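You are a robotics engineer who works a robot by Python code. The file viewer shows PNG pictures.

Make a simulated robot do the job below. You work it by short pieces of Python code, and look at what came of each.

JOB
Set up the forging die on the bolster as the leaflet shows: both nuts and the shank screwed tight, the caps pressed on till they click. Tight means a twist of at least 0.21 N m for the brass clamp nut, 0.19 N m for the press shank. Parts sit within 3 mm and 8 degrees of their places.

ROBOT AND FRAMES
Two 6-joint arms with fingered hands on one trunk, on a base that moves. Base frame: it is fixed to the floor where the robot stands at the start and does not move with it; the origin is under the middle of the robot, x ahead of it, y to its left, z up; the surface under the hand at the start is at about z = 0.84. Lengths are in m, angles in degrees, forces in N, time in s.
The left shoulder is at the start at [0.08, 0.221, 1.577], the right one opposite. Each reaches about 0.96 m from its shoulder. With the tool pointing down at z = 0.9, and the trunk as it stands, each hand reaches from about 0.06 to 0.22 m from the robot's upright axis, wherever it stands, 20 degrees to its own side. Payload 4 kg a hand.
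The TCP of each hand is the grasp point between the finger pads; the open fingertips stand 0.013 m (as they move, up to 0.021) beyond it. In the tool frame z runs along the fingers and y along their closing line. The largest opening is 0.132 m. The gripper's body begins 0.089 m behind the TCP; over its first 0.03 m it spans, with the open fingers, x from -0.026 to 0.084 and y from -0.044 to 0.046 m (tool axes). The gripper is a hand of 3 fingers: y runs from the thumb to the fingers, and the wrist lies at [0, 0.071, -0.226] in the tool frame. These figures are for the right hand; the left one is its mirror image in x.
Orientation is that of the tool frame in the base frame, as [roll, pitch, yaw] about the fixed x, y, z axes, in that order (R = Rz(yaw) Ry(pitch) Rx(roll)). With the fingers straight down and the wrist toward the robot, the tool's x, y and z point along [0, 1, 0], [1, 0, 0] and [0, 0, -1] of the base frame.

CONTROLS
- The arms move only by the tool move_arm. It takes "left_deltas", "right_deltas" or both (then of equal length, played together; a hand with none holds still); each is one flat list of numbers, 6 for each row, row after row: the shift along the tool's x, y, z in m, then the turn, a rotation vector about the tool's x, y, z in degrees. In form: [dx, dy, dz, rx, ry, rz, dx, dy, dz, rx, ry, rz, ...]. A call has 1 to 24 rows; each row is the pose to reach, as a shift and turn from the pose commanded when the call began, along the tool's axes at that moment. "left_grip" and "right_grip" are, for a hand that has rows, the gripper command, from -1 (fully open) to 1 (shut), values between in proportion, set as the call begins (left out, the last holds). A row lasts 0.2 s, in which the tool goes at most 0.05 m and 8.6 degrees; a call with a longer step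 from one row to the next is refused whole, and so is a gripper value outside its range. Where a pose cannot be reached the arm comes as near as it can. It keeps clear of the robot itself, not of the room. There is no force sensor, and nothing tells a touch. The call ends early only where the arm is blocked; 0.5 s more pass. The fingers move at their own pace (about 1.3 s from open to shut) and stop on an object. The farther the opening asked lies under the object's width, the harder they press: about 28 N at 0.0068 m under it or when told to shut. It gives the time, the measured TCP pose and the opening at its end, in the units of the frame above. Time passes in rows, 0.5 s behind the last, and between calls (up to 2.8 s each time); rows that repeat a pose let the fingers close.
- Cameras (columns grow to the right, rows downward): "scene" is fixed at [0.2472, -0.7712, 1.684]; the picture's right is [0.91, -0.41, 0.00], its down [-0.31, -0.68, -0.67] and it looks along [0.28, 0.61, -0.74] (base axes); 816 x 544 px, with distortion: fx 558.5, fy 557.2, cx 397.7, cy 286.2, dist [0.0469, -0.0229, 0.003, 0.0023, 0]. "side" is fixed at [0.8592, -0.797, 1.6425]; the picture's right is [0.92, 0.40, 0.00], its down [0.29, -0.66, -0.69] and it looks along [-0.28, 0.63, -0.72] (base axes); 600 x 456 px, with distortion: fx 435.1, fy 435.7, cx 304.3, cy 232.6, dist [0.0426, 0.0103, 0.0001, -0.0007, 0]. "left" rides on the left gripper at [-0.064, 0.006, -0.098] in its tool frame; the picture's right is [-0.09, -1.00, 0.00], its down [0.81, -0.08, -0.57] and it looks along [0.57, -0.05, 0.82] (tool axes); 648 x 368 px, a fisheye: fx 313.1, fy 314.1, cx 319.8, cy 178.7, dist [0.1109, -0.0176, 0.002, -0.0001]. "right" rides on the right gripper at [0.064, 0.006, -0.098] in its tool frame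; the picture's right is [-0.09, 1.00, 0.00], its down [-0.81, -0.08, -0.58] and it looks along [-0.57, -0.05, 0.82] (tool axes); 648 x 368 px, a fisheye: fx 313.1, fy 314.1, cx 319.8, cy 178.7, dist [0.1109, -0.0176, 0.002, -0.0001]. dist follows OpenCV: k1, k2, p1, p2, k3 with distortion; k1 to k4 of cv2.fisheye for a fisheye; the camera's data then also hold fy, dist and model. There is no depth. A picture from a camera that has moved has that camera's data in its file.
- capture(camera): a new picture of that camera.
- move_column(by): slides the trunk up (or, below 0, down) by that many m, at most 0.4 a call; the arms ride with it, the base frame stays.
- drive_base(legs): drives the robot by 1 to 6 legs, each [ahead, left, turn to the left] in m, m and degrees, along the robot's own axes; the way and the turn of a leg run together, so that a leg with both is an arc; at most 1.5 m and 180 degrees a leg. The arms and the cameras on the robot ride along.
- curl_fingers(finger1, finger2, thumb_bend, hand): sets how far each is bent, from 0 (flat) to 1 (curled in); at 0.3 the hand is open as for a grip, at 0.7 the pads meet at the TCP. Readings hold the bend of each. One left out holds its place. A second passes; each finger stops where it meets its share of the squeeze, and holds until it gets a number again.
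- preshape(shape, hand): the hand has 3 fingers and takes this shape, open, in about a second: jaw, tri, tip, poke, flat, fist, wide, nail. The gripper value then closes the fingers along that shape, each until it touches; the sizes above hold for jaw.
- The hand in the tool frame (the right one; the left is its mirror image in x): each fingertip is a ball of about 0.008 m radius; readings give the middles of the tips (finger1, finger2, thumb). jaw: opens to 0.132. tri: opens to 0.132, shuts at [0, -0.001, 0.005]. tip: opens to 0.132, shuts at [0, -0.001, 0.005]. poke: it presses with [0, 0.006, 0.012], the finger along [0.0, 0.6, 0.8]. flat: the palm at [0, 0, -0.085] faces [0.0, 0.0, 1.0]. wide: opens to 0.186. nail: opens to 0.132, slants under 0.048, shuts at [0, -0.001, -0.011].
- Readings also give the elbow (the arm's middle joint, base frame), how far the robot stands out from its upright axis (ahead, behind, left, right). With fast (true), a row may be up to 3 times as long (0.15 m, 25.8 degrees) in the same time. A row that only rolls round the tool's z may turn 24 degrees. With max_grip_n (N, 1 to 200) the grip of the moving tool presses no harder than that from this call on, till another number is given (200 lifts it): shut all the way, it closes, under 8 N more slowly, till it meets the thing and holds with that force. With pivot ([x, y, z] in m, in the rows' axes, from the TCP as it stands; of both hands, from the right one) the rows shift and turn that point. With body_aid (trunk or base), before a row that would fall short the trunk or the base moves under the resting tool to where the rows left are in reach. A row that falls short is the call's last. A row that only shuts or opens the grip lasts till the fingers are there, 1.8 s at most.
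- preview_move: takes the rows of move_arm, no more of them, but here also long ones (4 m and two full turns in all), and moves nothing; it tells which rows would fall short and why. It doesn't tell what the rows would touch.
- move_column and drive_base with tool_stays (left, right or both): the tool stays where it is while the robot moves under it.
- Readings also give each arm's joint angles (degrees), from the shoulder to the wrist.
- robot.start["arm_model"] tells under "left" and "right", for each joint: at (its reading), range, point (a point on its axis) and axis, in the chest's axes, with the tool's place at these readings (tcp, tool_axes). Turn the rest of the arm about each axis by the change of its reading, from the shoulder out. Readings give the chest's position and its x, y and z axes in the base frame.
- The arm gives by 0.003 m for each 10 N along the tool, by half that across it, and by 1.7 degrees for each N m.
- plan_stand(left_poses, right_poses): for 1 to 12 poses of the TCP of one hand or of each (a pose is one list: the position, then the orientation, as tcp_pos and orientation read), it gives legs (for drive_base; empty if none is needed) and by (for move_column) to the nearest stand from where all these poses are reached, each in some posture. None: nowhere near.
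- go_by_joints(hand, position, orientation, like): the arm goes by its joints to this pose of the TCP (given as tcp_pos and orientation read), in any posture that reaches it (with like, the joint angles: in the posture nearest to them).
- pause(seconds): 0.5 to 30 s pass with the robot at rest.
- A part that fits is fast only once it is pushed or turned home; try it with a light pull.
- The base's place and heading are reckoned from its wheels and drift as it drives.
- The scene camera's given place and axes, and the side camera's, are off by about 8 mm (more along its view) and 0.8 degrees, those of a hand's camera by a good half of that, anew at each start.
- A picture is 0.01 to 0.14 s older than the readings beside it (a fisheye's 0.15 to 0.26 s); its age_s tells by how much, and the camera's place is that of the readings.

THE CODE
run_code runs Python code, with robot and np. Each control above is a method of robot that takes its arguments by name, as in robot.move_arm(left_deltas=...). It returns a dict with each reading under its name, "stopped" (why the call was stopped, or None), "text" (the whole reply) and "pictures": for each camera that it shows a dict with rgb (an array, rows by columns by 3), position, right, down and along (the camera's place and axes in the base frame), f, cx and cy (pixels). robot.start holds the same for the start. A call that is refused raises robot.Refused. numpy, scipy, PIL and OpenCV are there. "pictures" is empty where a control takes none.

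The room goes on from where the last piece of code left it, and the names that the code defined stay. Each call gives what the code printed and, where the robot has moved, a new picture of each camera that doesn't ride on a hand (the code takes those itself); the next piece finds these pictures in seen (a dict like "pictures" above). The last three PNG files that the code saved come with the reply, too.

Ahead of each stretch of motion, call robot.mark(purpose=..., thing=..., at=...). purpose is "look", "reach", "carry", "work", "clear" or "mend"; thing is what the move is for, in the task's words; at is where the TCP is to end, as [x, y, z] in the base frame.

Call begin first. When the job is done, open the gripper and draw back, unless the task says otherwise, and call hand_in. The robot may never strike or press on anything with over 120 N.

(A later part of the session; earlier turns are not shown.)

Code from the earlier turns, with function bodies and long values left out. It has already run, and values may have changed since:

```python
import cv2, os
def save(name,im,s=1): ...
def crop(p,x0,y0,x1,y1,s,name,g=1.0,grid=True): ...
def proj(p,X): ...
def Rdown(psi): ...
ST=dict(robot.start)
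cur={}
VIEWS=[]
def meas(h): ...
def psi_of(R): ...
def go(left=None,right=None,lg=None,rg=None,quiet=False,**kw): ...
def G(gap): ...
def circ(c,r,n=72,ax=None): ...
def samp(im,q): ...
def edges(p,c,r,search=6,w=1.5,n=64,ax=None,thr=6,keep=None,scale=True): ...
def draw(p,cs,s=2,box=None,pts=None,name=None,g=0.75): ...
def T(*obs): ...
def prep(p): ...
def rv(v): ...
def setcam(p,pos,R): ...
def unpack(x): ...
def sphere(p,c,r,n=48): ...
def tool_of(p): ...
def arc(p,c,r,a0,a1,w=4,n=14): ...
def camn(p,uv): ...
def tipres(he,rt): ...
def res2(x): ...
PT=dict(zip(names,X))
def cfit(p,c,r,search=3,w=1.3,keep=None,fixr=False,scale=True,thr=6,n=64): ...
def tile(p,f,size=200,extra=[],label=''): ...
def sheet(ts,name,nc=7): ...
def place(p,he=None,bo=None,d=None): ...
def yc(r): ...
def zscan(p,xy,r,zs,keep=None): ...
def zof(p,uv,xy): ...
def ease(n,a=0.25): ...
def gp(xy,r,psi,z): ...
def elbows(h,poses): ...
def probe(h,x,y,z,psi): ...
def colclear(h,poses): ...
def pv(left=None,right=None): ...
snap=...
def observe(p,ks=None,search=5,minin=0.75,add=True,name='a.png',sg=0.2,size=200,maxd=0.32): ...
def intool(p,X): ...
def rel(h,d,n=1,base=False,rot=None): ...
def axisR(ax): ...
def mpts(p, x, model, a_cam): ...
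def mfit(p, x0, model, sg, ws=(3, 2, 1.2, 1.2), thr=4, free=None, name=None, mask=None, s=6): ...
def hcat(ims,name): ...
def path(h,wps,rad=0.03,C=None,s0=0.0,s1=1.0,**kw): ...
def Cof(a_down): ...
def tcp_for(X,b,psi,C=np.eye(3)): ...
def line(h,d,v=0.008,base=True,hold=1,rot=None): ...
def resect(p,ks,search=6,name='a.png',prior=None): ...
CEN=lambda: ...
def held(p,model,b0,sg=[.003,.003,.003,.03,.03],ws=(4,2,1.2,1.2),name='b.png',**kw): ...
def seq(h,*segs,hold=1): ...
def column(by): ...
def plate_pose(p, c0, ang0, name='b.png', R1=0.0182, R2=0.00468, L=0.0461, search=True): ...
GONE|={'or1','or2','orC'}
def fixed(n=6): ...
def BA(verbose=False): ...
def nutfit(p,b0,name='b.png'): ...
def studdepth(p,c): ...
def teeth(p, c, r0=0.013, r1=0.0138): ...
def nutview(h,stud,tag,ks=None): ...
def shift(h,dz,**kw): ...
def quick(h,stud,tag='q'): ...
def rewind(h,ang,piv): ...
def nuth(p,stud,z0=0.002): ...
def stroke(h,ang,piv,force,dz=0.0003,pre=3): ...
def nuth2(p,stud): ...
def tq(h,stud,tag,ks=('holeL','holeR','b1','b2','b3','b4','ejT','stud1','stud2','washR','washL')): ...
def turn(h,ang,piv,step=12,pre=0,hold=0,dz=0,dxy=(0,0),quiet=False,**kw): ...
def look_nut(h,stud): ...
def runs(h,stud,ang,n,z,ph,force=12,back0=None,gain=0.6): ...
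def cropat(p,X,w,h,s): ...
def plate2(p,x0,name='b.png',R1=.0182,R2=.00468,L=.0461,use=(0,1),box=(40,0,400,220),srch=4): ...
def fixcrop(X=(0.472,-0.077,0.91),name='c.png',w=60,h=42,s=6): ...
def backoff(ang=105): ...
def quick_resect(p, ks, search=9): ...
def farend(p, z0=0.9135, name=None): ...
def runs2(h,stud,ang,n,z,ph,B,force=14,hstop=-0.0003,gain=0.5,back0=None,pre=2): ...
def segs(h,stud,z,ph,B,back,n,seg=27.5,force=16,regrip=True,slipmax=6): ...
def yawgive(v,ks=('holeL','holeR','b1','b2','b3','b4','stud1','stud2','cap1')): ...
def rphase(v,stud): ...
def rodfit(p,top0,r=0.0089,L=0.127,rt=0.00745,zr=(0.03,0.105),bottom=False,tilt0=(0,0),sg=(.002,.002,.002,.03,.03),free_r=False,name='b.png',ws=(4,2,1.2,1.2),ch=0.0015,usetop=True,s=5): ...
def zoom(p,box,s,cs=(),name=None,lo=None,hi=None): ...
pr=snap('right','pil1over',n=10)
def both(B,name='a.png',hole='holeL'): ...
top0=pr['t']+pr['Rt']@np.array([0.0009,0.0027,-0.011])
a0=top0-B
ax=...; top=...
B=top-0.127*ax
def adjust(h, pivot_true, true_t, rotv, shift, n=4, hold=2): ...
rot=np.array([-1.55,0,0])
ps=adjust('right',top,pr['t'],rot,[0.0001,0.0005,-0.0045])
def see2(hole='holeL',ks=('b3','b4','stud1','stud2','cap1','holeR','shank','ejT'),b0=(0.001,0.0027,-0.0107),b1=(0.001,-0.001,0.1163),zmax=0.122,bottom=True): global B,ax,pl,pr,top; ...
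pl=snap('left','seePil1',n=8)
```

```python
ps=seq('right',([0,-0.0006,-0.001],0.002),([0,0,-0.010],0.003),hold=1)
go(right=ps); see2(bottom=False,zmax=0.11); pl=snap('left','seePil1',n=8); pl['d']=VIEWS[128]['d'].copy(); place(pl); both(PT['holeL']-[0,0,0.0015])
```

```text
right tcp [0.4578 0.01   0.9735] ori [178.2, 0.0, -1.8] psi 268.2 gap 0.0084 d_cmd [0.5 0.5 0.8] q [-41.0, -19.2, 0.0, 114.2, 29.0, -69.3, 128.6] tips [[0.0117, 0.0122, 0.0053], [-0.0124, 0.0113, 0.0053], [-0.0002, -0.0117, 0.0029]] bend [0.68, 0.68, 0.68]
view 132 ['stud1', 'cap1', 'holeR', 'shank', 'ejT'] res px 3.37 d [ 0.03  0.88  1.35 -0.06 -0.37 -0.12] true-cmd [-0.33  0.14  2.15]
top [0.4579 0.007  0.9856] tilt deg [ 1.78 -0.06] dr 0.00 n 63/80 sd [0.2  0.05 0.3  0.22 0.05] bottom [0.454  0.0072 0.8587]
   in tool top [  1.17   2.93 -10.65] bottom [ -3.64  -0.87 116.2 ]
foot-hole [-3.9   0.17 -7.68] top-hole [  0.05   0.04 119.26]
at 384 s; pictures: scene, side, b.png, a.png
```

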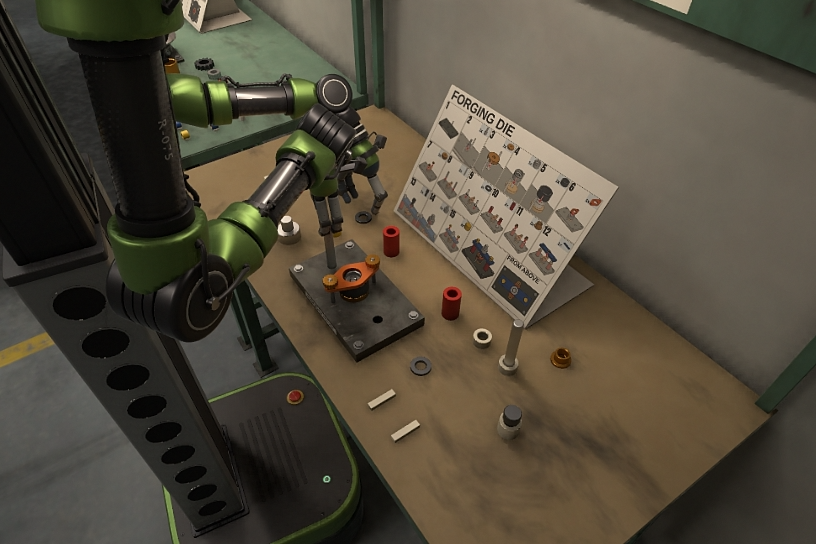

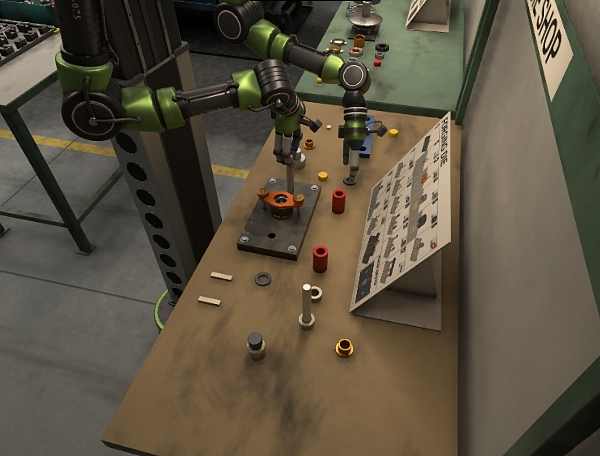

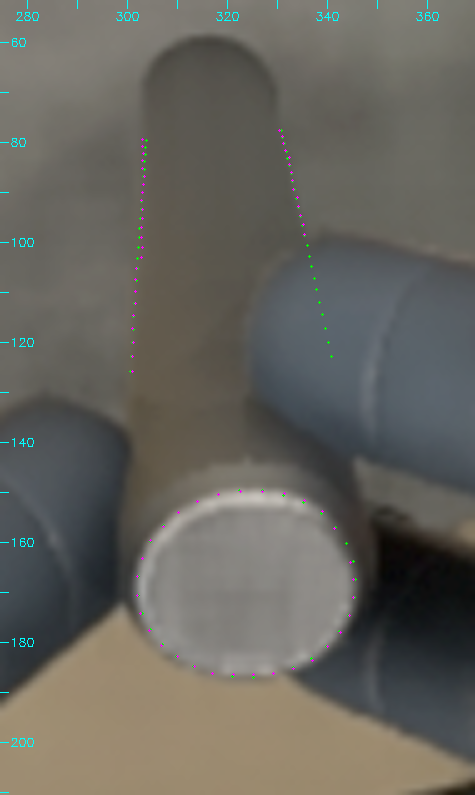

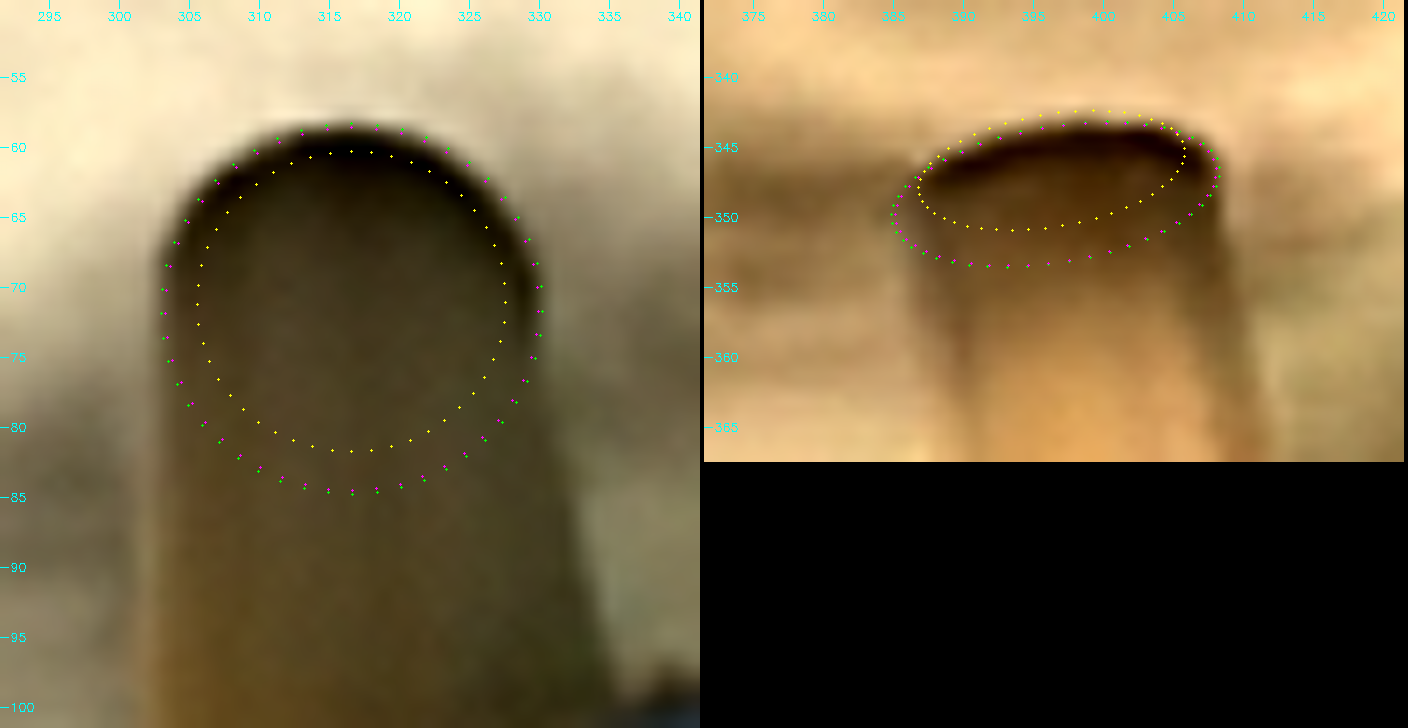

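```python
ps=line('right',[0,0,-0.0135],v=0.004,hold=2)
go(right=ps); see2(bottom=False,zmax=0.095,ks=('b3','b4','stud1','stud2','cap1','holeR','ejT'))
v=VIEWS[117]; zs=[]
ims=[]
for k in ('holeL','holeR'):
    u,w=np.round(proj(v,PT[k])[0]).astype(int); ims.append(zoom(v,(u-24,max(w-22,0),u+24,w+26),12,[(PT[k],.00915),(PT[k]-[0,0,0.02],.00915),(PT[k]-[0,0,0.025],.00915)],lo=0,hi=45))
hcat(ims,'a.png')
```

```text
right tcp [0.4579 0.0105 0.9627] ori [178.3, -0.1, -1.8] psi 268.2 gap 0.0084 d_cmd [0.6 1.  3.5] q [-41.1, -19.2, 0.0, 112.2, 29.4, -67.5, 127.6] tips [[0.0117, 0.0122, 0.0053], [-0.0124, 0.0113, 0.0053], [-0.0002, -0.0117, 0.0029]] bend [0.68, 0.68, 0.68]
view 134 ['cap1', 'holeR', 'ejT'] res px 0.33 d [-0.45 -0.17  0.57  0.19 -0.03 -0.13] true-cmd [-0.08  0.52  4.42]
top [0.4588 0.0074 0.9758] tilt deg [-0.13 -0.22] dr 0.00 n 44/80 sd [0.25 0.06 0.38 0.35 0.07] bottom [0.4591 0.0079 0.8488]
   in tool top [  1.77   2.87 -12.09] bottom [  1.73  -0.83 114.86]
foot-hole [  1.24   0.92 -17.55] top-hole [  0.95   0.43 109.44]
at 386 s; pictures: scene, side, b.png, a.png
```

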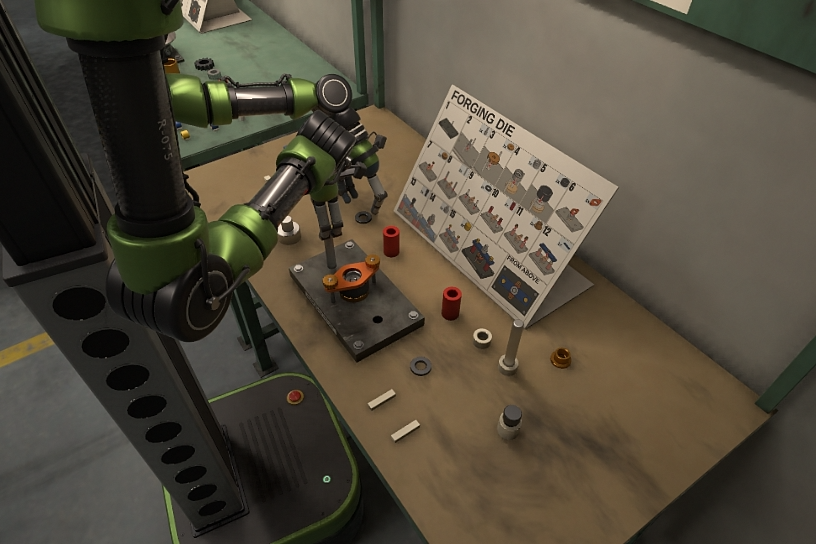

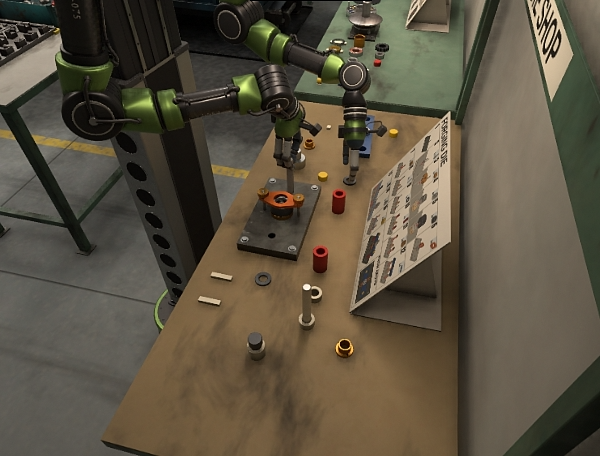

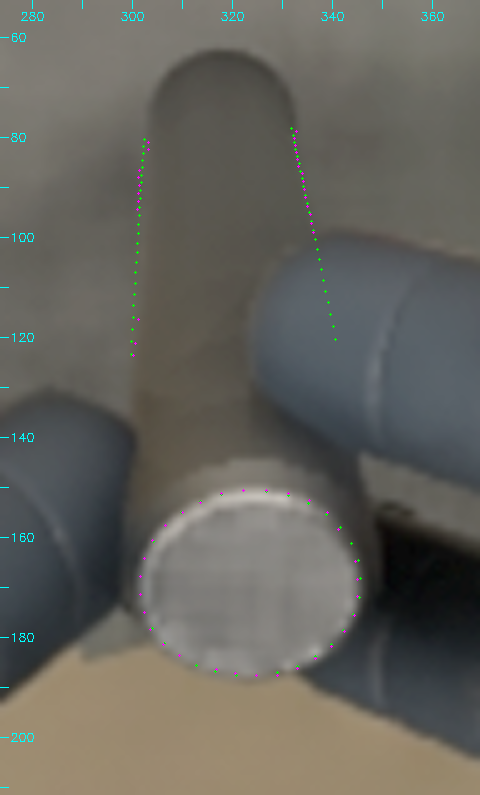

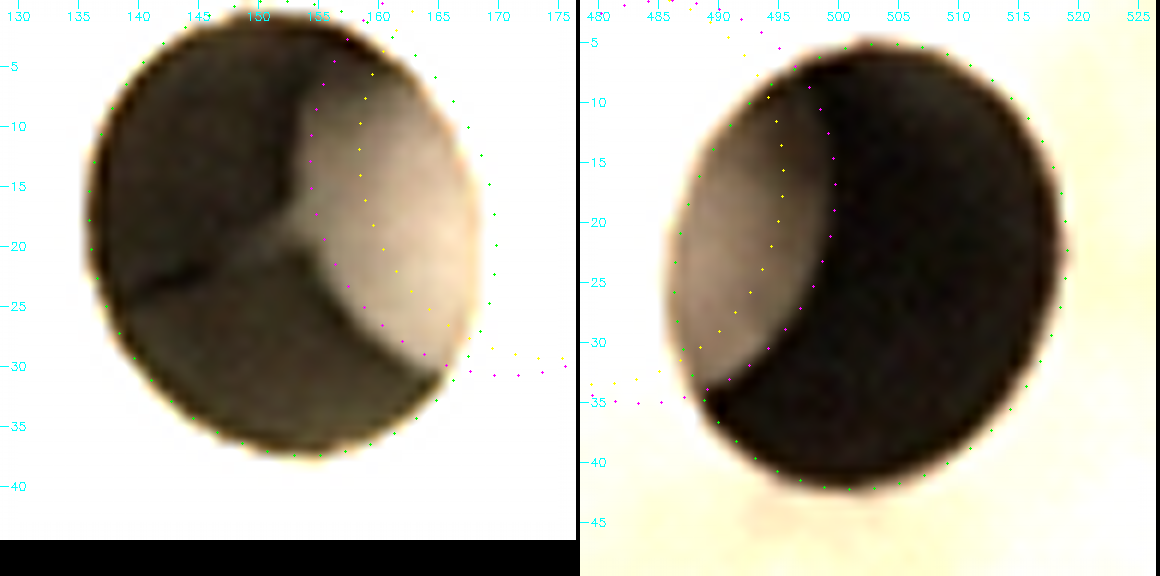

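```python
p0=cur['right'][0]; g2=gp(PT['pil2'][:2],0.009,245,0.958)
ps=line('right',[0,0,0.003],hold=1); c0_=cur['right']; cur['right']=ps[-1]
ps+=path('right',[(p0[0],p0[1],1.008,267),(g2[0],g2[1],1.008,246),g2],rad=[0.02,0.025],a=0.2,s0=0.1,s1=0.8); cur['right']=c0_; ps+=[ps[-1]]*2
print(np.round([[*q,psi_of(R)] for q,R in ps],3))
if pv(None,ps):
    robot.mark(purpose='reach',thing='second guide pillar',at=[float(v) for v in g2[:3]])
    go(right=ps,rg=G(0.036))
    pr=snap('right','pil2at'); quick_resect(pr,['holeR','b1','b2','bushR','washR','sprR'],search=5)
    top,ax,im0=rodfit(pr,PT['pil2'],zr=(0.005,0.105),sg=(.002,.002,.001,.003,.003)); crop(pr,0,0,648,368,2,'a.png',grid=False)
```

```text
[[  0.457   0.01    0.962 267.999]
 [  0.457   0.01    0.962 267.999]
 [  0.457   0.01    0.984 267.516]
 [  0.469  -0.01    1.008 265.802]
 [  0.491  -0.049   1.008 263.462]
 [  0.513  -0.088   1.008 261.122]
 [  0.536  -0.126   1.008 258.782]
 [  0.558  -0.165   1.008 256.442]
 [  0.581  -0.204   1.008 254.102]
 [  0.603  -0.243   1.008 251.762]
 [  0.625  -0.281   1.008 249.422]
 [  0.647  -0.319   1.008 247.114]
 [  0.658  -0.338   0.986 245.57 ]
 [  0.658  -0.338   0.965 245.148]
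 [  0.658  -0.338   0.958 245.   ]
 [  0.658  -0.338   0.958 245.   ]
 [  0.658  -0.338   0.958 245.   ]]
right rows 17 min margin 15.5 at 11 step 0.045 2.3 jump 10
   column 0.133 elbow z 1.200
every row is in reach
right tcp [ 0.659  -0.3376  0.9593] ori [179.8, 0.3, -24.9] psi 245.1 gap 0.0356 d_cmd [1.1 0.2 1.3] q [25.9, 4.1, 0.0, 89.0, 39.9, -93.1, 91.3] tips [[0.0121, 0.026, 0.0062], [-0.0119, 0.026, 0.0049], [0.0002, -0.0268, 0.004]] bend [0.59, 0.59, 0.59]
view 135 ['holeR', 'b2', 'washR'] res px 0.16 d [-0.39  0.07  1.01  0.01 -0.02  0.06] true-cmd [-0.19  0.51  2.4 ]
top [ 0.6571 -0.3397  0.9685] tilt deg [-0.09 -0.04] dr 0.00 n 76/80 sd [0.14 0.09 0.25 0.14 0.08] bottom [ 0.6573 -0.3396  0.8415]
   in tool top [ 0.4   2.47 -8.05] bottom [  1.14   1.97 118.94]
at 389 s; pictures: scene, side, b.png, a.png
```

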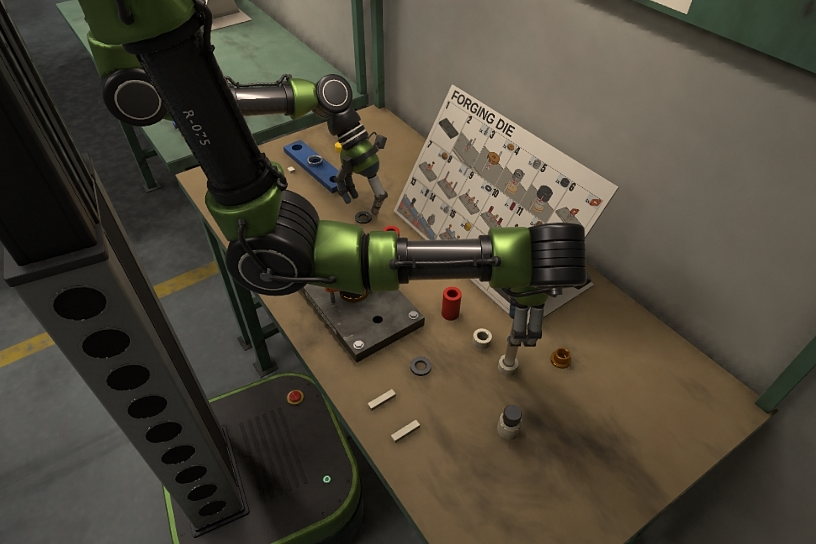

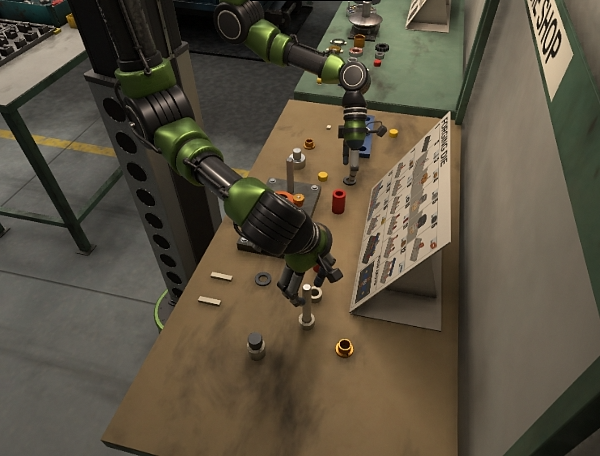

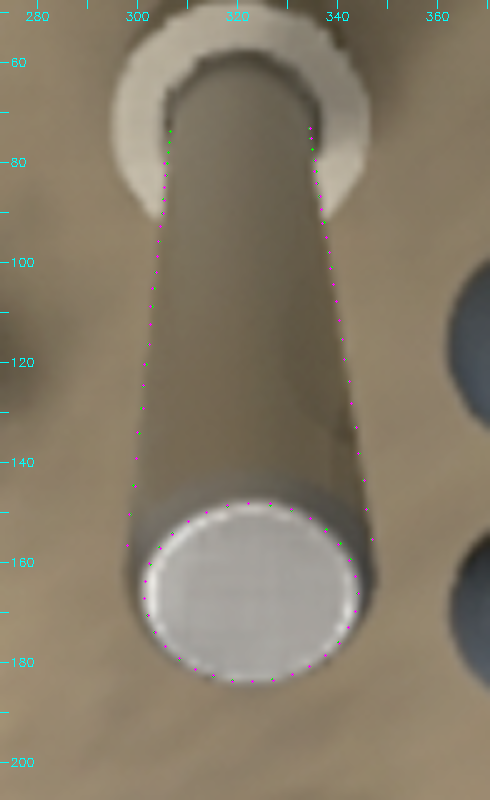

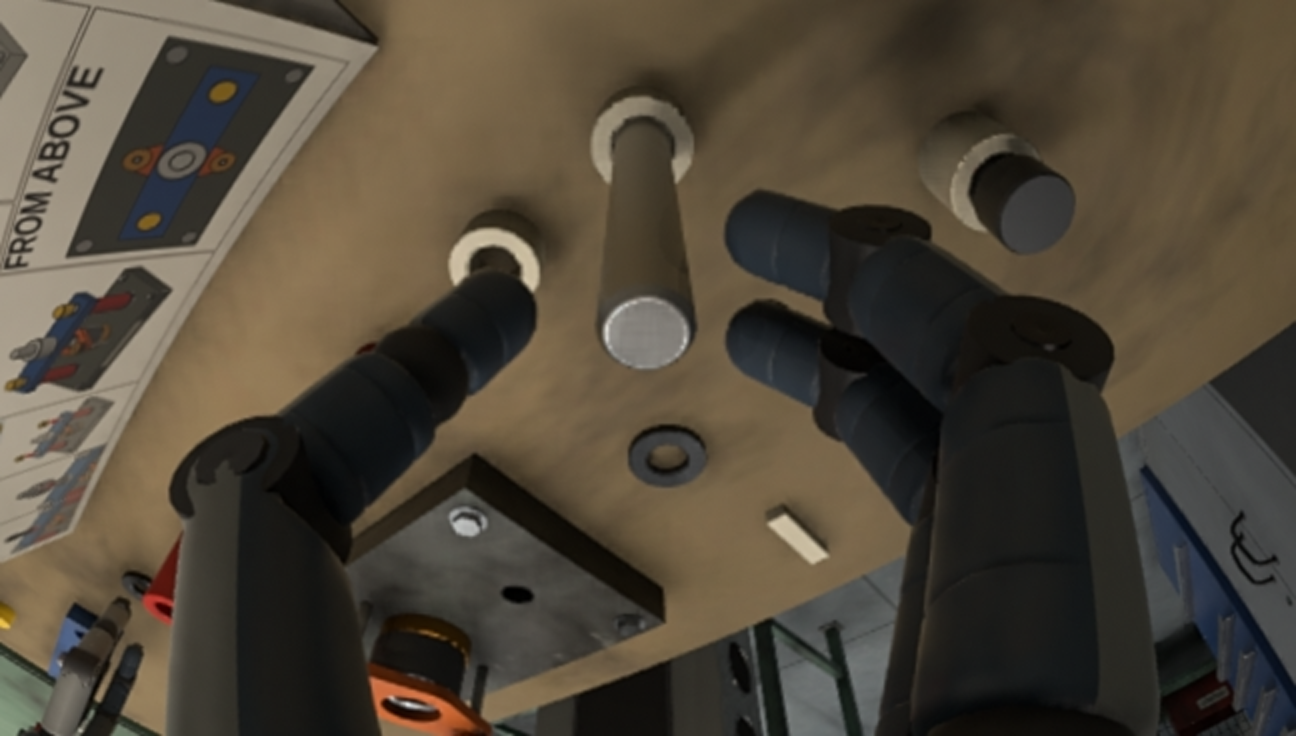

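```python
ps=line('right',[0.0002,0.0003,0.0012],base=False,hold=4); go(right=ps,rg=1.0,max_grip_n=14)
pr=snap('right','pil2grip'); quick_resect(pr,['holeR','b1','b2','washR'],search=4)
top,ax,im1=rodfit(pr,top,zr=(0.035,0.105),sg=(.002,.002,.0003,.01,.01),name=None); b0P=intool(pr,top)
p0=cur['right'][0]; C=Cof(np.array([0,-0.026,1.])); bP=b0P+0.127*np.array([0,-0.026,1.])
tR=np.array(tcp_for([*PT['holeR'][:2],0.8663+0.0055],bP,258,C)); tR[:2]+=[0.0003,0.0003]; print(Rdown(258)@C@np.array([0,-0.026,1.]))
ps=line('right',[0,0,0.026],v=0.009,hold=0)[:-1]; c0_=cur['right']; cur['right']=ps[-1]
ps+=path('right',[(p0[0],p0[1],1.016,246),(tR[0],tR[1],1.016,257),tuple(tR)],rad=[0.02,0.02],vs=0.035,a=0.3,C=C,s0=0.15,s1=0.8); cur['right']=c0_; ps+=[ps[-1]]*3
print(np.round([[*q,psi_of(R)] for q,R in ps],3))
if abs(ST['right_finger_gap']-0.009)<0.003 and pv(None,ps):
    robot.mark(purpose='carry',thing='second guide pillar',at=[float(tR[0]),float(tR[1]),0.962])
    go(right=ps); GONE.add('pil2') if isinstance(GONE,set) else GONE.append('pil2')
    see2('holeR',ks=('b1','b2','stud1','stud2','ejT','washR','b3'),b0=b0P,b1=bP); crop(pr,0,0,648,368,2,'c.png',grid=False)
    u,v=np.round(proj(pr,PT['holeR'])[0]).astype(int); zoom(pr,(u-25,v-22,u+25,v+30),14,[(PT['holeR'],.00915),(B+[0,0,.0015],.00895)],name='a.png')
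```

```text
right tcp [ 0.659  -0.3376  0.9584] ori [179.7, 0.3, -24.7] psi 245.3 gap 0.0081 d_cmd [1.  0.6 1.6] q [25.9, 4.2, 0.0, 88.7, 39.8, -93.0, 91.1] tips [[0.0117, 0.0118, 0.0052], [-0.0121, 0.0123, 0.0051], [0.0003, -0.0127, 0.0023]] bend [0.68, 0.67, 0.67]
view 136 ['holeR', 'b2', 'washR'] res px 0.11 d [ 0.06  0.29 -0.64 -0.   -0.03  0.03] true-cmd [-0.06  0.86  1.09]
top [ 0.6573 -0.3385  0.9685] tilt deg [-0.06  0.49] dr 0.00 n 63/80 sd [0.13 0.08 0.21 0.2  0.13] bottom [ 0.6574 -0.3395  0.8415]
   in tool top [ -0.11   1.34 -10.63] bottom [  0.99   1.85 116.36]
[-0.      0.     -1.0003]
[[  0.658  -0.338   0.963 245.   ]
 [  0.658  -0.338   0.972 245.   ]
 [  0.658  -0.338   0.98  245.   ]
 [  0.658  -0.338   0.995 245.41 ]
 [  0.651  -0.331   1.014 246.409]
 [  0.629  -0.308   1.016 247.882]
 [  0.605  -0.283   1.016 249.376]
 [  0.582  -0.259   1.016 250.869]
 [  0.559  -0.235   1.016 252.363]
 [  0.535  -0.21    1.016 253.856]
 [  0.513  -0.187   1.016 255.293]
 [  0.495  -0.168   1.015 256.458]
 [  0.486  -0.159   1.004 257.431]
 [  0.486  -0.159   0.992 257.848]
 [  0.486  -0.159   0.988 258.   ]
 [  0.486  -0.159   0.988 258.   ]
 [  0.486  -0.159   0.988 258.   ]
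 [  0.486  -0.159   0.988 258.   ]]
right rows 18 min margin 14.1 at 5 step 0.034 1.5 jump 5
   column 0.107 elbow z 1.200
every row is in reach
right tcp [ 0.4865 -0.1595  0.9885] ori [178.3, 0.3, -11.9] psi 258.1 gap 0.009 d_cmd [ 0.2 -0.3  0.3] q [-0.2, -26.2, 0.0, 121.6, 37.4, -86.9, 102.9] tips [[0.0124, 0.0097, 0.0054], [-0.0121, 0.0123, 0.0051], [0.0003, -0.0125, 0.0031]] bend [0.69, 0.68, 0.67]
view 137 ['stud2', 'ejT'] res px 0.12 d [ 0.47 -0.05  1.08  0.01  0.03 -0.06] true-cmd [ 0.22 -0.66  2.16]
top [ 0.4862 -0.1618  1.0019] tilt deg [-0.58  0.16] dr 0.00 n 50/100 sd [0.3  0.12 0.48 0.12 0.07] bottom [ 0.4874 -0.1621  0.8749]
   in tool top [  0.03   2.27 -11.52] bottom [  1.89  -1.29 115.41]
foot-hole [ 1.79 -1.6   8.62] top-hole [  0.52  -1.25 135.61]
at 395 s; pictures: scene, side, b.png, c.png, a.png
```

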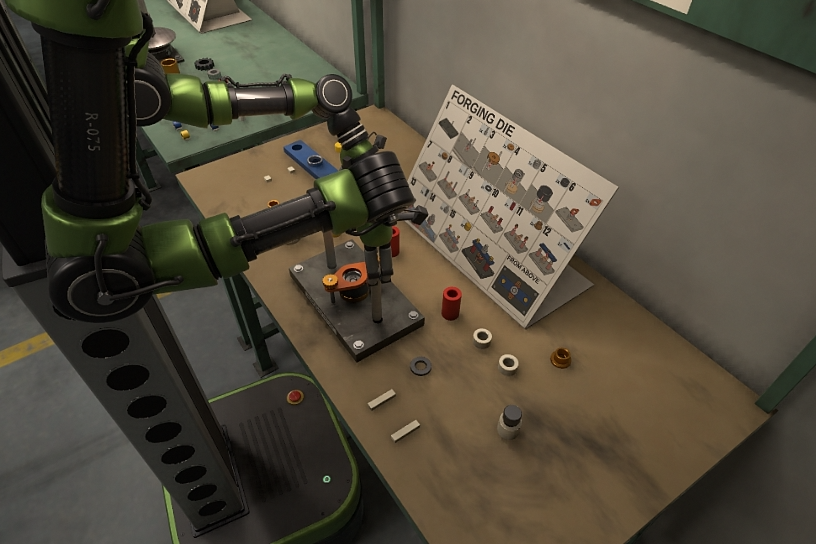

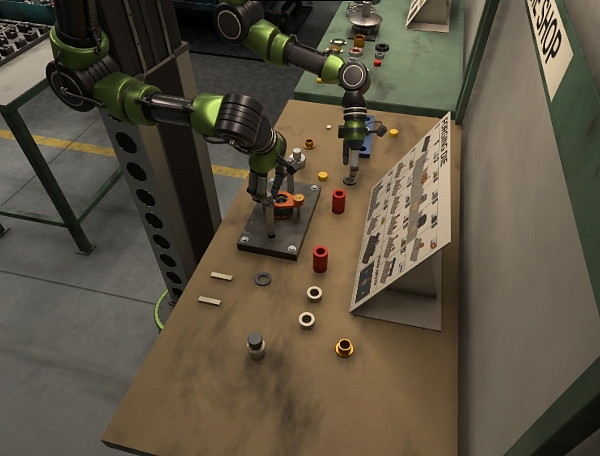

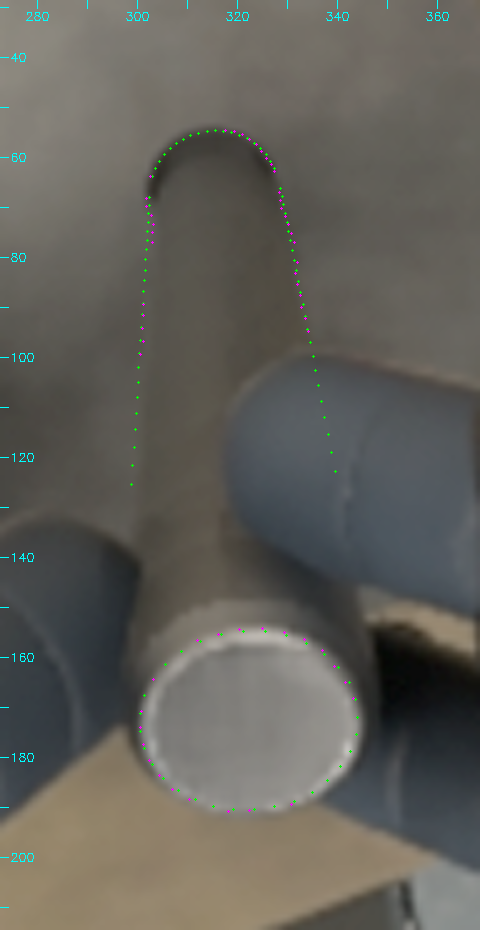

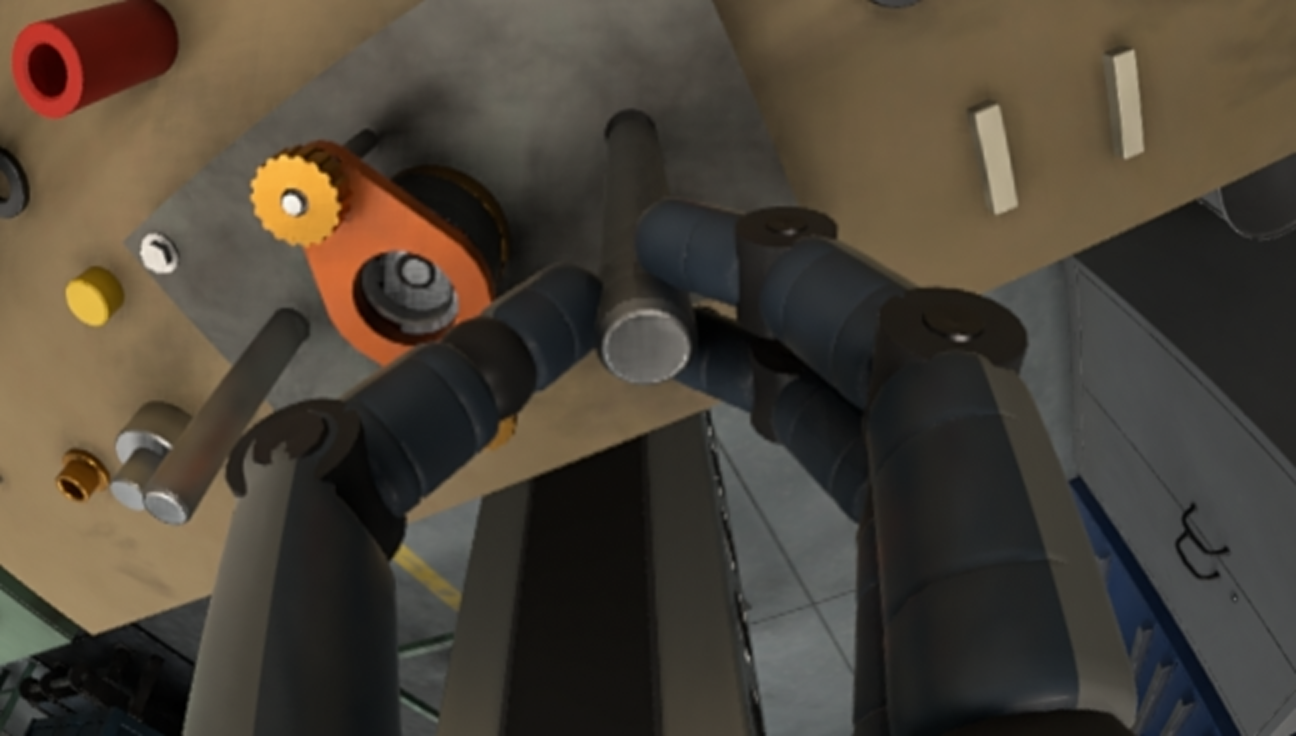

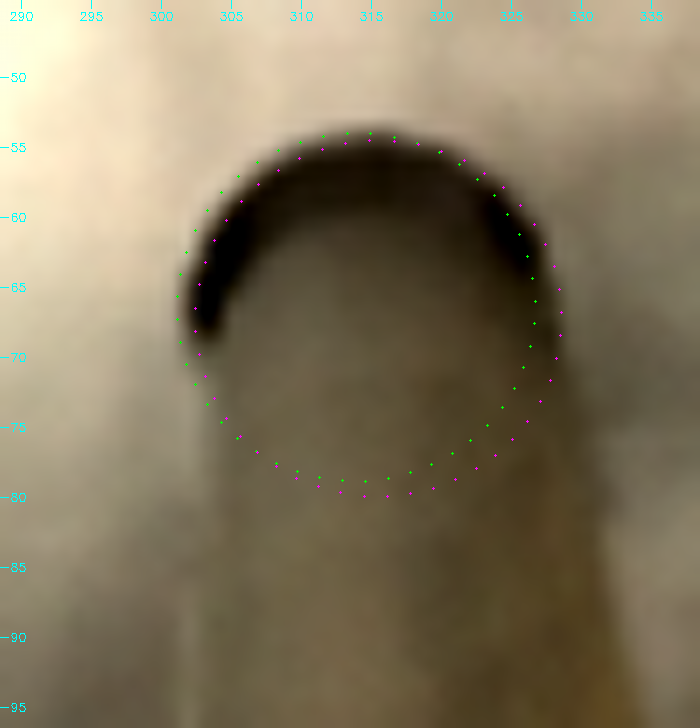

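```python
pr=snap('right','pil2over',n=10); quick_resect(pr,('b4','stud2','ejT','sprL','cap1'),search=4)
top0=pr['t']+pr['Rt']@np.array([-0.0004,0.0023,-0.0106]); B0_=pr['t']+pr['Rt']@np.array([-0.0014,-0.0007,0.1163]); a0=top0-B0_
top,ax,im1=rodfit(pr,top0,tilt0=a0[:2]/a0[2],zr=(0.035,0.12),sg=(.001,.001,.0005,.02,.02),bottom=True,ws=(1.3,1.2,1.2),s=5); B=top-0.127*ax
print('foot-hole',np.round((B-PT['holeR'])*1000,2),'top-hole',np.round((top-PT['holeR'])*1000,2))
u,v=np.round(proj(pr,PT['holeR'])[0]).astype(int); zoom(pr,(u-25,v-22,u+25,v+30),14,[(PT['holeR'],.00915),(B+[0,0,.0015],.00895)],name='a.png');
```

```text
view 138 ['b4', 'stud2', 'ejT', 'sprL', 'cap1'] res px 0.59 d [ 0.37  0.02  1.09 -0.02 -0.16  0.04] true-cmd [ 0.13 -0.6   2.17]
top [ 0.4859 -0.1618  1.002 ] tilt deg [0.69 0.03] dr 0.00 n 73/100 sd [0.22 0.07 0.33 0.09 0.05] bottom [ 0.4844 -0.1619  0.875 ]
   in tool top [ -0.07   2.42 -11.59] bottom [ -1.44  -0.82 115.36]
foot-hole [-1.28 -1.36  8.7 ] top-hole [  0.26  -1.31 135.69]
at 395 s; pictures: b.png, a.png
```

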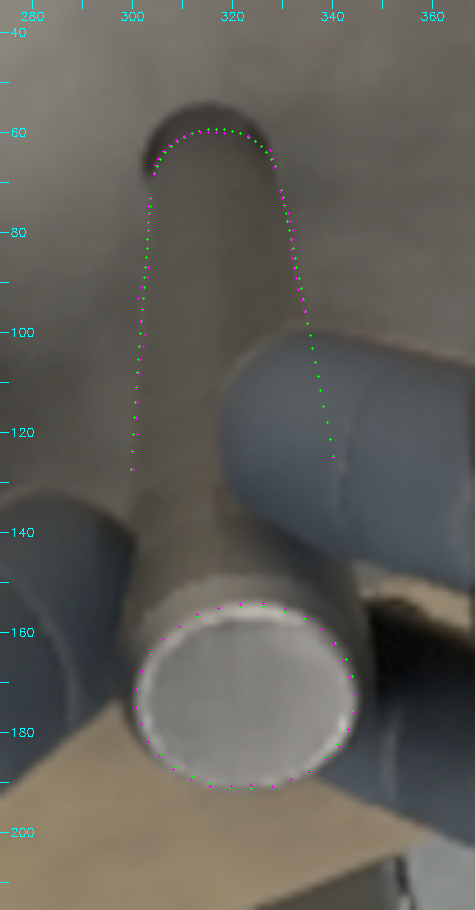

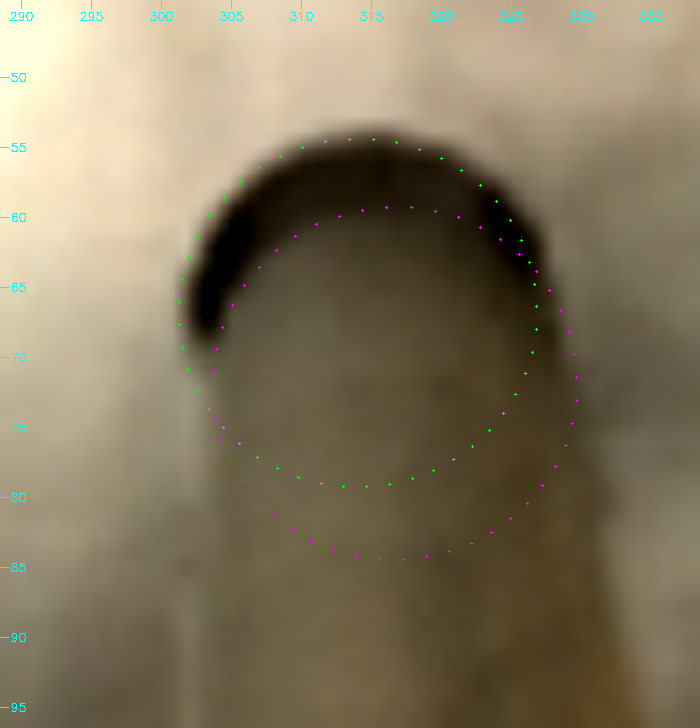

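```python
ps=adjust('right',top,pr['t'],[0,-0.6,0],[0.0,0.0007,-0.0055]); go(right=ps)
pr=snap('right','pil2over',n=10); quick_resect(pr,('b4','stud2','ejT','sprL','cap1'),search=4)
bt=np.array([-0.0001,0.0024,-0.0113]); bb=np.array([-0.0015,-0.0008,0.1157])
top=pr['t']+pr['Rt']@bt; B=pr['t']+pr['Rt']@bb
print('foot-hole',np.round((B-PT['holeR'])*1000,2),'top-hole',np.round((top-PT['holeR'])*1000,2))
u,v=np.round(proj(pr,PT['holeR'])[0]).astype(int); zoom(pr,(u-25,v-22,u+25,v+30),14,[(PT['holeR'],.00915),(B+[0,0,.0015],.00895)],name='a.png');
```

```text
right tcp [ 0.4865 -0.1584  0.9839] ori [178.8, -0.3, -11.9] psi 258.1 gap 0.009 d_cmd [0.1 0.1 1.2] q [-0.2, -26.5, 0.0, 120.8, 37.7, -85.5, 101.9] tips [[0.0124, 0.0097, 0.0054], [-0.0121, 0.0123, 0.0051], [0.0003, -0.0125, 0.0031]] bend [0.69, 0.68, 0.67]
view 139 ['b4', 'stud2', 'ejT', 'sprL', 'cap1'] res px 0.69 d [ 0.49 -0.31  0.82 -0.04 -0.18 -0.01] true-cmd [ 0.26 -0.46  2.23]
foot-hole [0.11 0.02 2.9 ] top-hole [  0.37  -0.51 129.94]
at 396 s; pictures: scene, side, a.png
```

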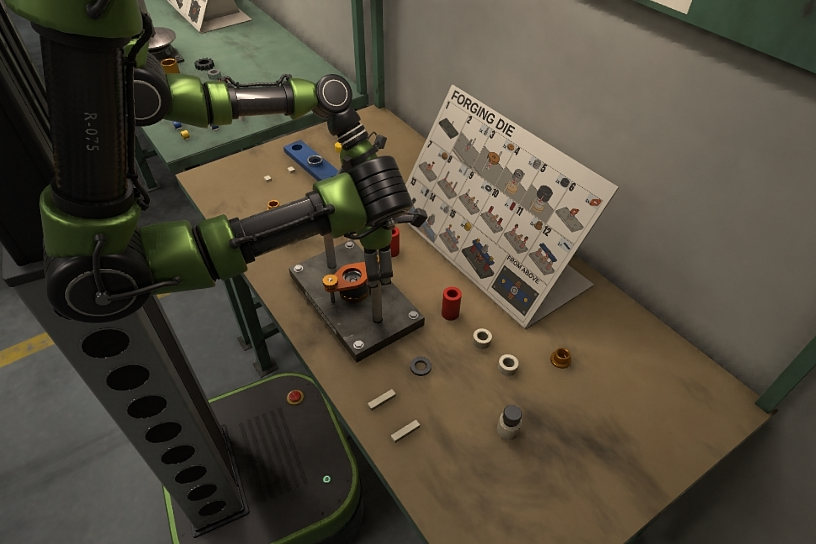

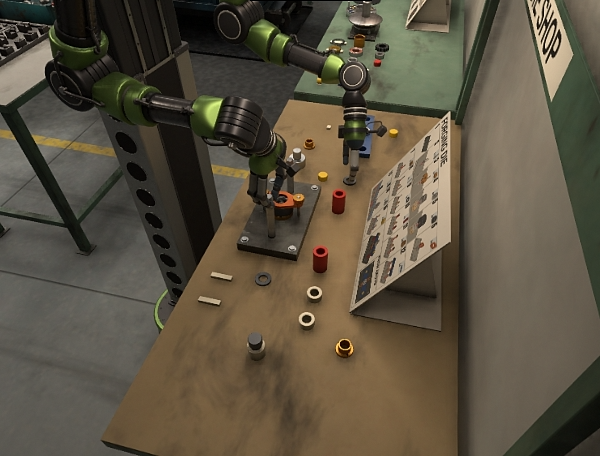

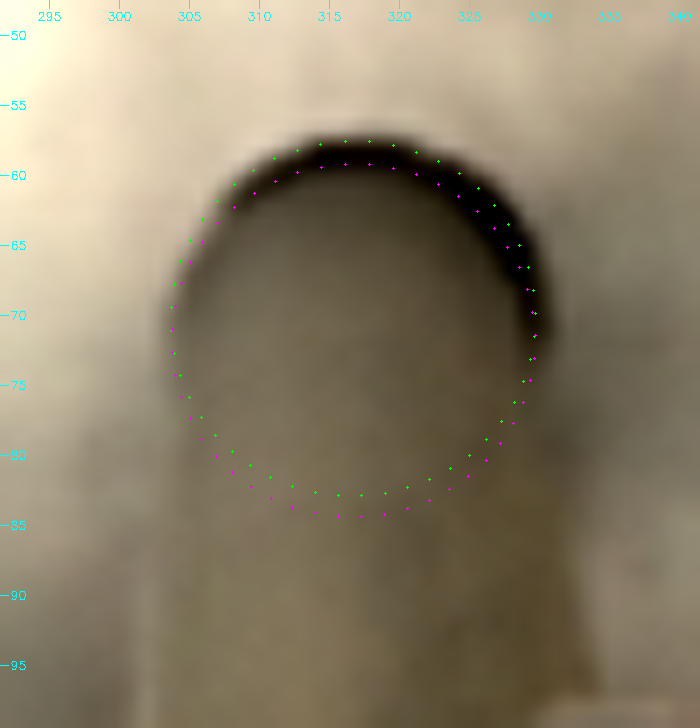

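```python
ps=seq('right',([0,-0.0005,-0.001],0.002),([0,0,-0.008],0.003),hold=0); go(right=ps)
pr=snap('right','pil2in',n=4); t_,R_=pr['t'],pr['Rt']; f=cfit(pr,t_+R_@bt,0.00745,search=4); print(intool(pr,f['c']),f['r']*2)
dz=(meas('right')[0]-cur['right'][0])[2]
if dz<0.0027 and f['r']*2<0.0153:
    ps=line('right',[0,0,-0.0155],v=0.0045,hold=2); go(right=ps)
    pr=snap('right','pil2in',n=6); quick_resect(pr,('b4','stud2','ejT','sprL','cap1','b2'),search=4)
    top,ax,im1=rodfit(pr,pr['t']+pr['Rt']@bt,zr=(0.035,0.095),sg=(.001,.001,.002,.005,.005),ws=(2,1.2,1.2)); print(top-PT['holeR'])
    draw(pr,[(np.r_[PT['holeL'][:2],0.9750],.00745),(PT['holeR'],.00915),(PT['holeL'],.00915)],2,None,name='a.png')
```

```text
right tcp [ 0.4874 -0.1593  0.9743] ori [178.8, -0.3, -11.9] psi 258.1 gap 0.009 d_cmd [ 1.  -0.3  0.6] q [0.0, -26.4, 0.0, 119.2, 37.9, -84.4, 100.8] tips [[0.0124, 0.0097, 0.0054], [-0.0121, 0.0123, 0.0051], [0.0003, -0.0125, 0.0031]] bend [0.69, 0.68, 0.67]
[-0.0002  0.0024 -0.0113] 0.01515885168957798
right tcp [ 0.4876 -0.1587  0.9626] ori [178.8, -0.4, -12.0] psi 258.0 gap 0.0093 d_cmd [1.2 0.3 4.4] q [0.1, -26.2, 0.0, 116.8, 38.0, -82.7, 99.4] tips [[0.0124, 0.0097, 0.0054], [-0.0117, 0.0117, 0.0036], [0.0003, -0.0125, 0.0031]] bend [0.69, 0.68, 0.67]
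view 141 ['b4', 'stud2', 'ejT', 'cap1'] res px 0.17 d [-0.11 -0.39 -0.4   0.    0.05 -0.19] true-cmd [ 0.19 -0.37  4.03]
top [ 0.4865 -0.1615  0.9752] tilt deg [ 0.3  -0.13] dr 0.00 n 51/80 sd [0.21 0.07 0.31 0.24 0.07] bottom [ 0.4858 -0.1612  0.8482]
   in tool top [  0.43   2.4  -12.9 ] bottom [ -1.12  -0.47 114.05]
[ 0.0008 -0.001   0.1088]
at 399 s; pictures: scene, side, b.png, a.png
```

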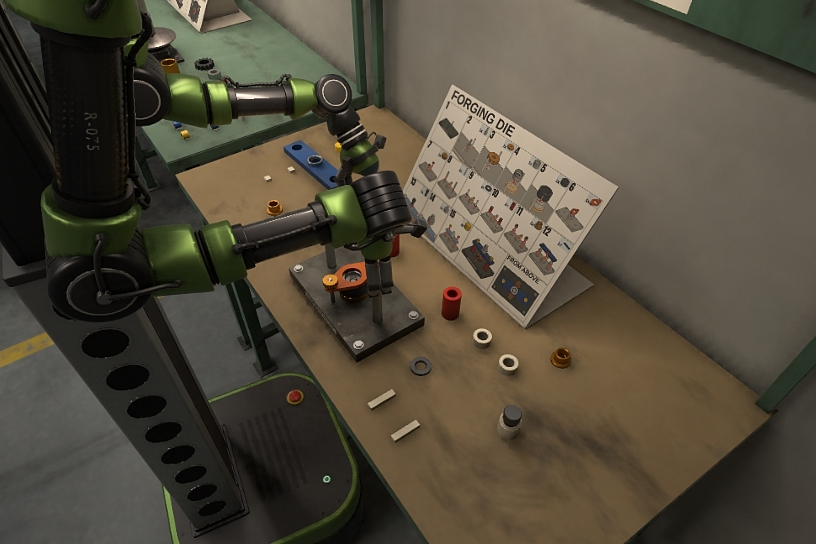

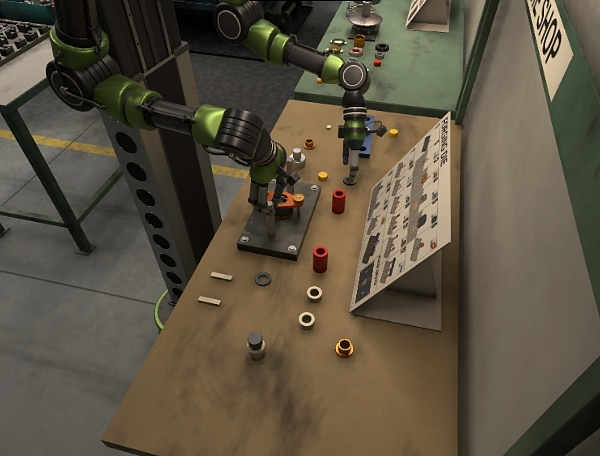

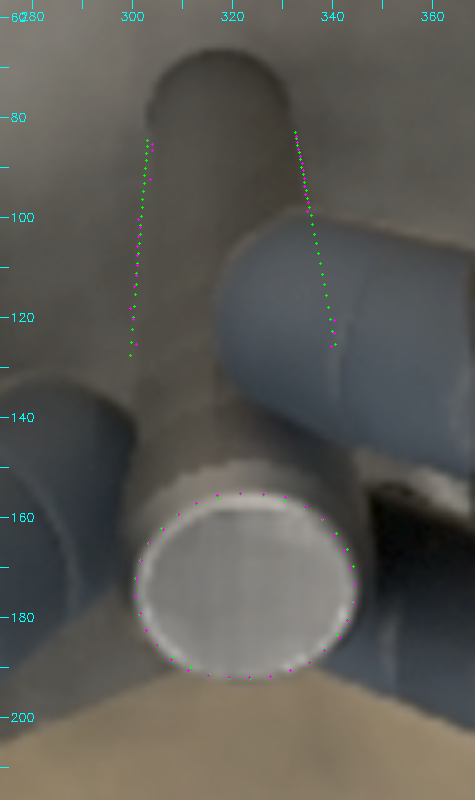

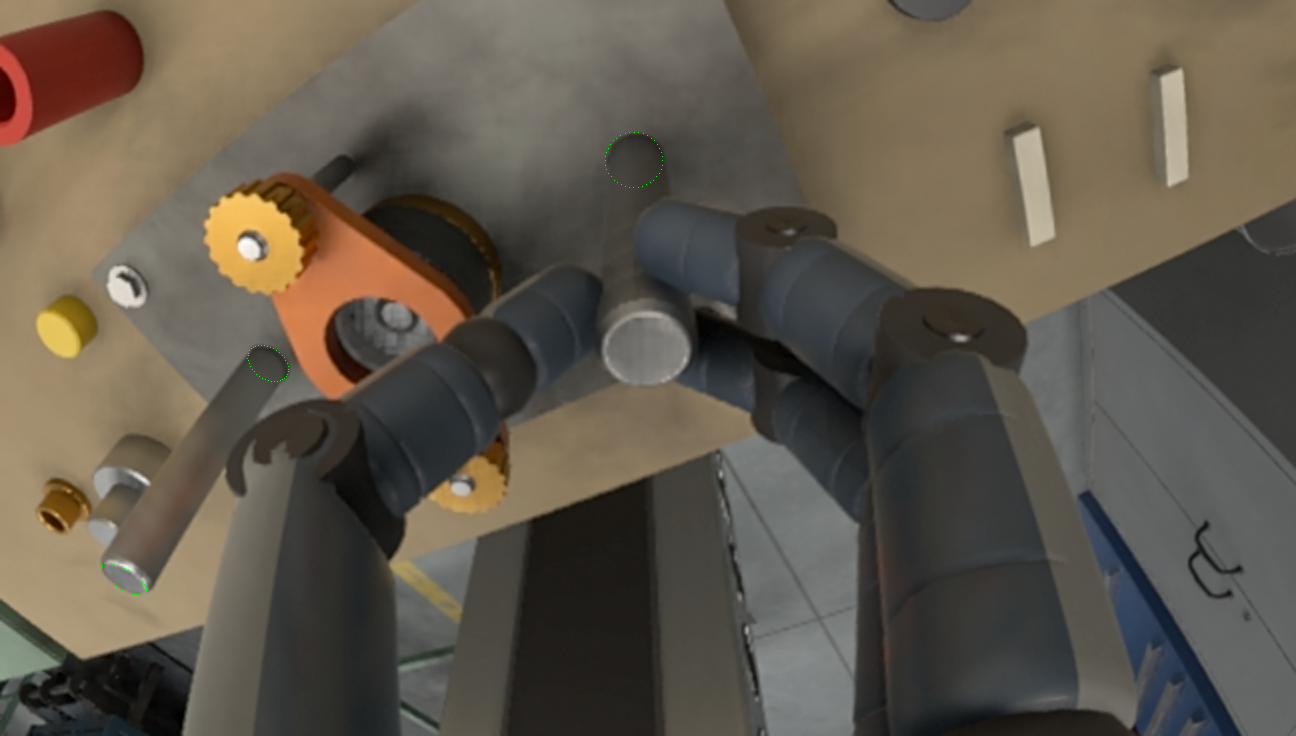

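```python
pl=snap('left','washLhover2',n=10); quick_resect(pl,['b4','cap1','shank'],search=4)
print(pl['t']-pl['cmd'][0])
W0=PT['washL']+[-0.0008,-0.0005,0]
x,im=mfit(pl,[*W0,0,0],[(0,0.019,100,260,24),(0,0.0097,0,360,32),(-0.005,0.0097,130,230,12),(-0.005,0.019,-60,60,14),(0,0.019,-50,50,14)],[.003,.003,.001,.001,.001],free=[([0,3,4],1),([1,2],1),([2,3],0)],name='b.png',ws=(3,2,1.2,1.2),s=8)
u,v=np.round(proj(pl,W0)[0]).astype(int); zoom(pl,(u-50,v-48,u+50,v+48),8,name='a.png');
```

```text
view 142 ['cap1'] res px 0.01 d [-0.07  0.67 -0.21  0.   -0.   -0.01] true-cmd [-1.51  1.    0.18]
[-0.0015  0.001   0.0002]
fit c [0.581  0.142  0.8466] tilt deg [-0.   -0.01] free mm [-0.19  0.93 -1.97] n 77/96 rms 0.32 sd [0.38 0.26 0.99 0.06 0.06]
at 399 s; pictures: b.png, a.png
```

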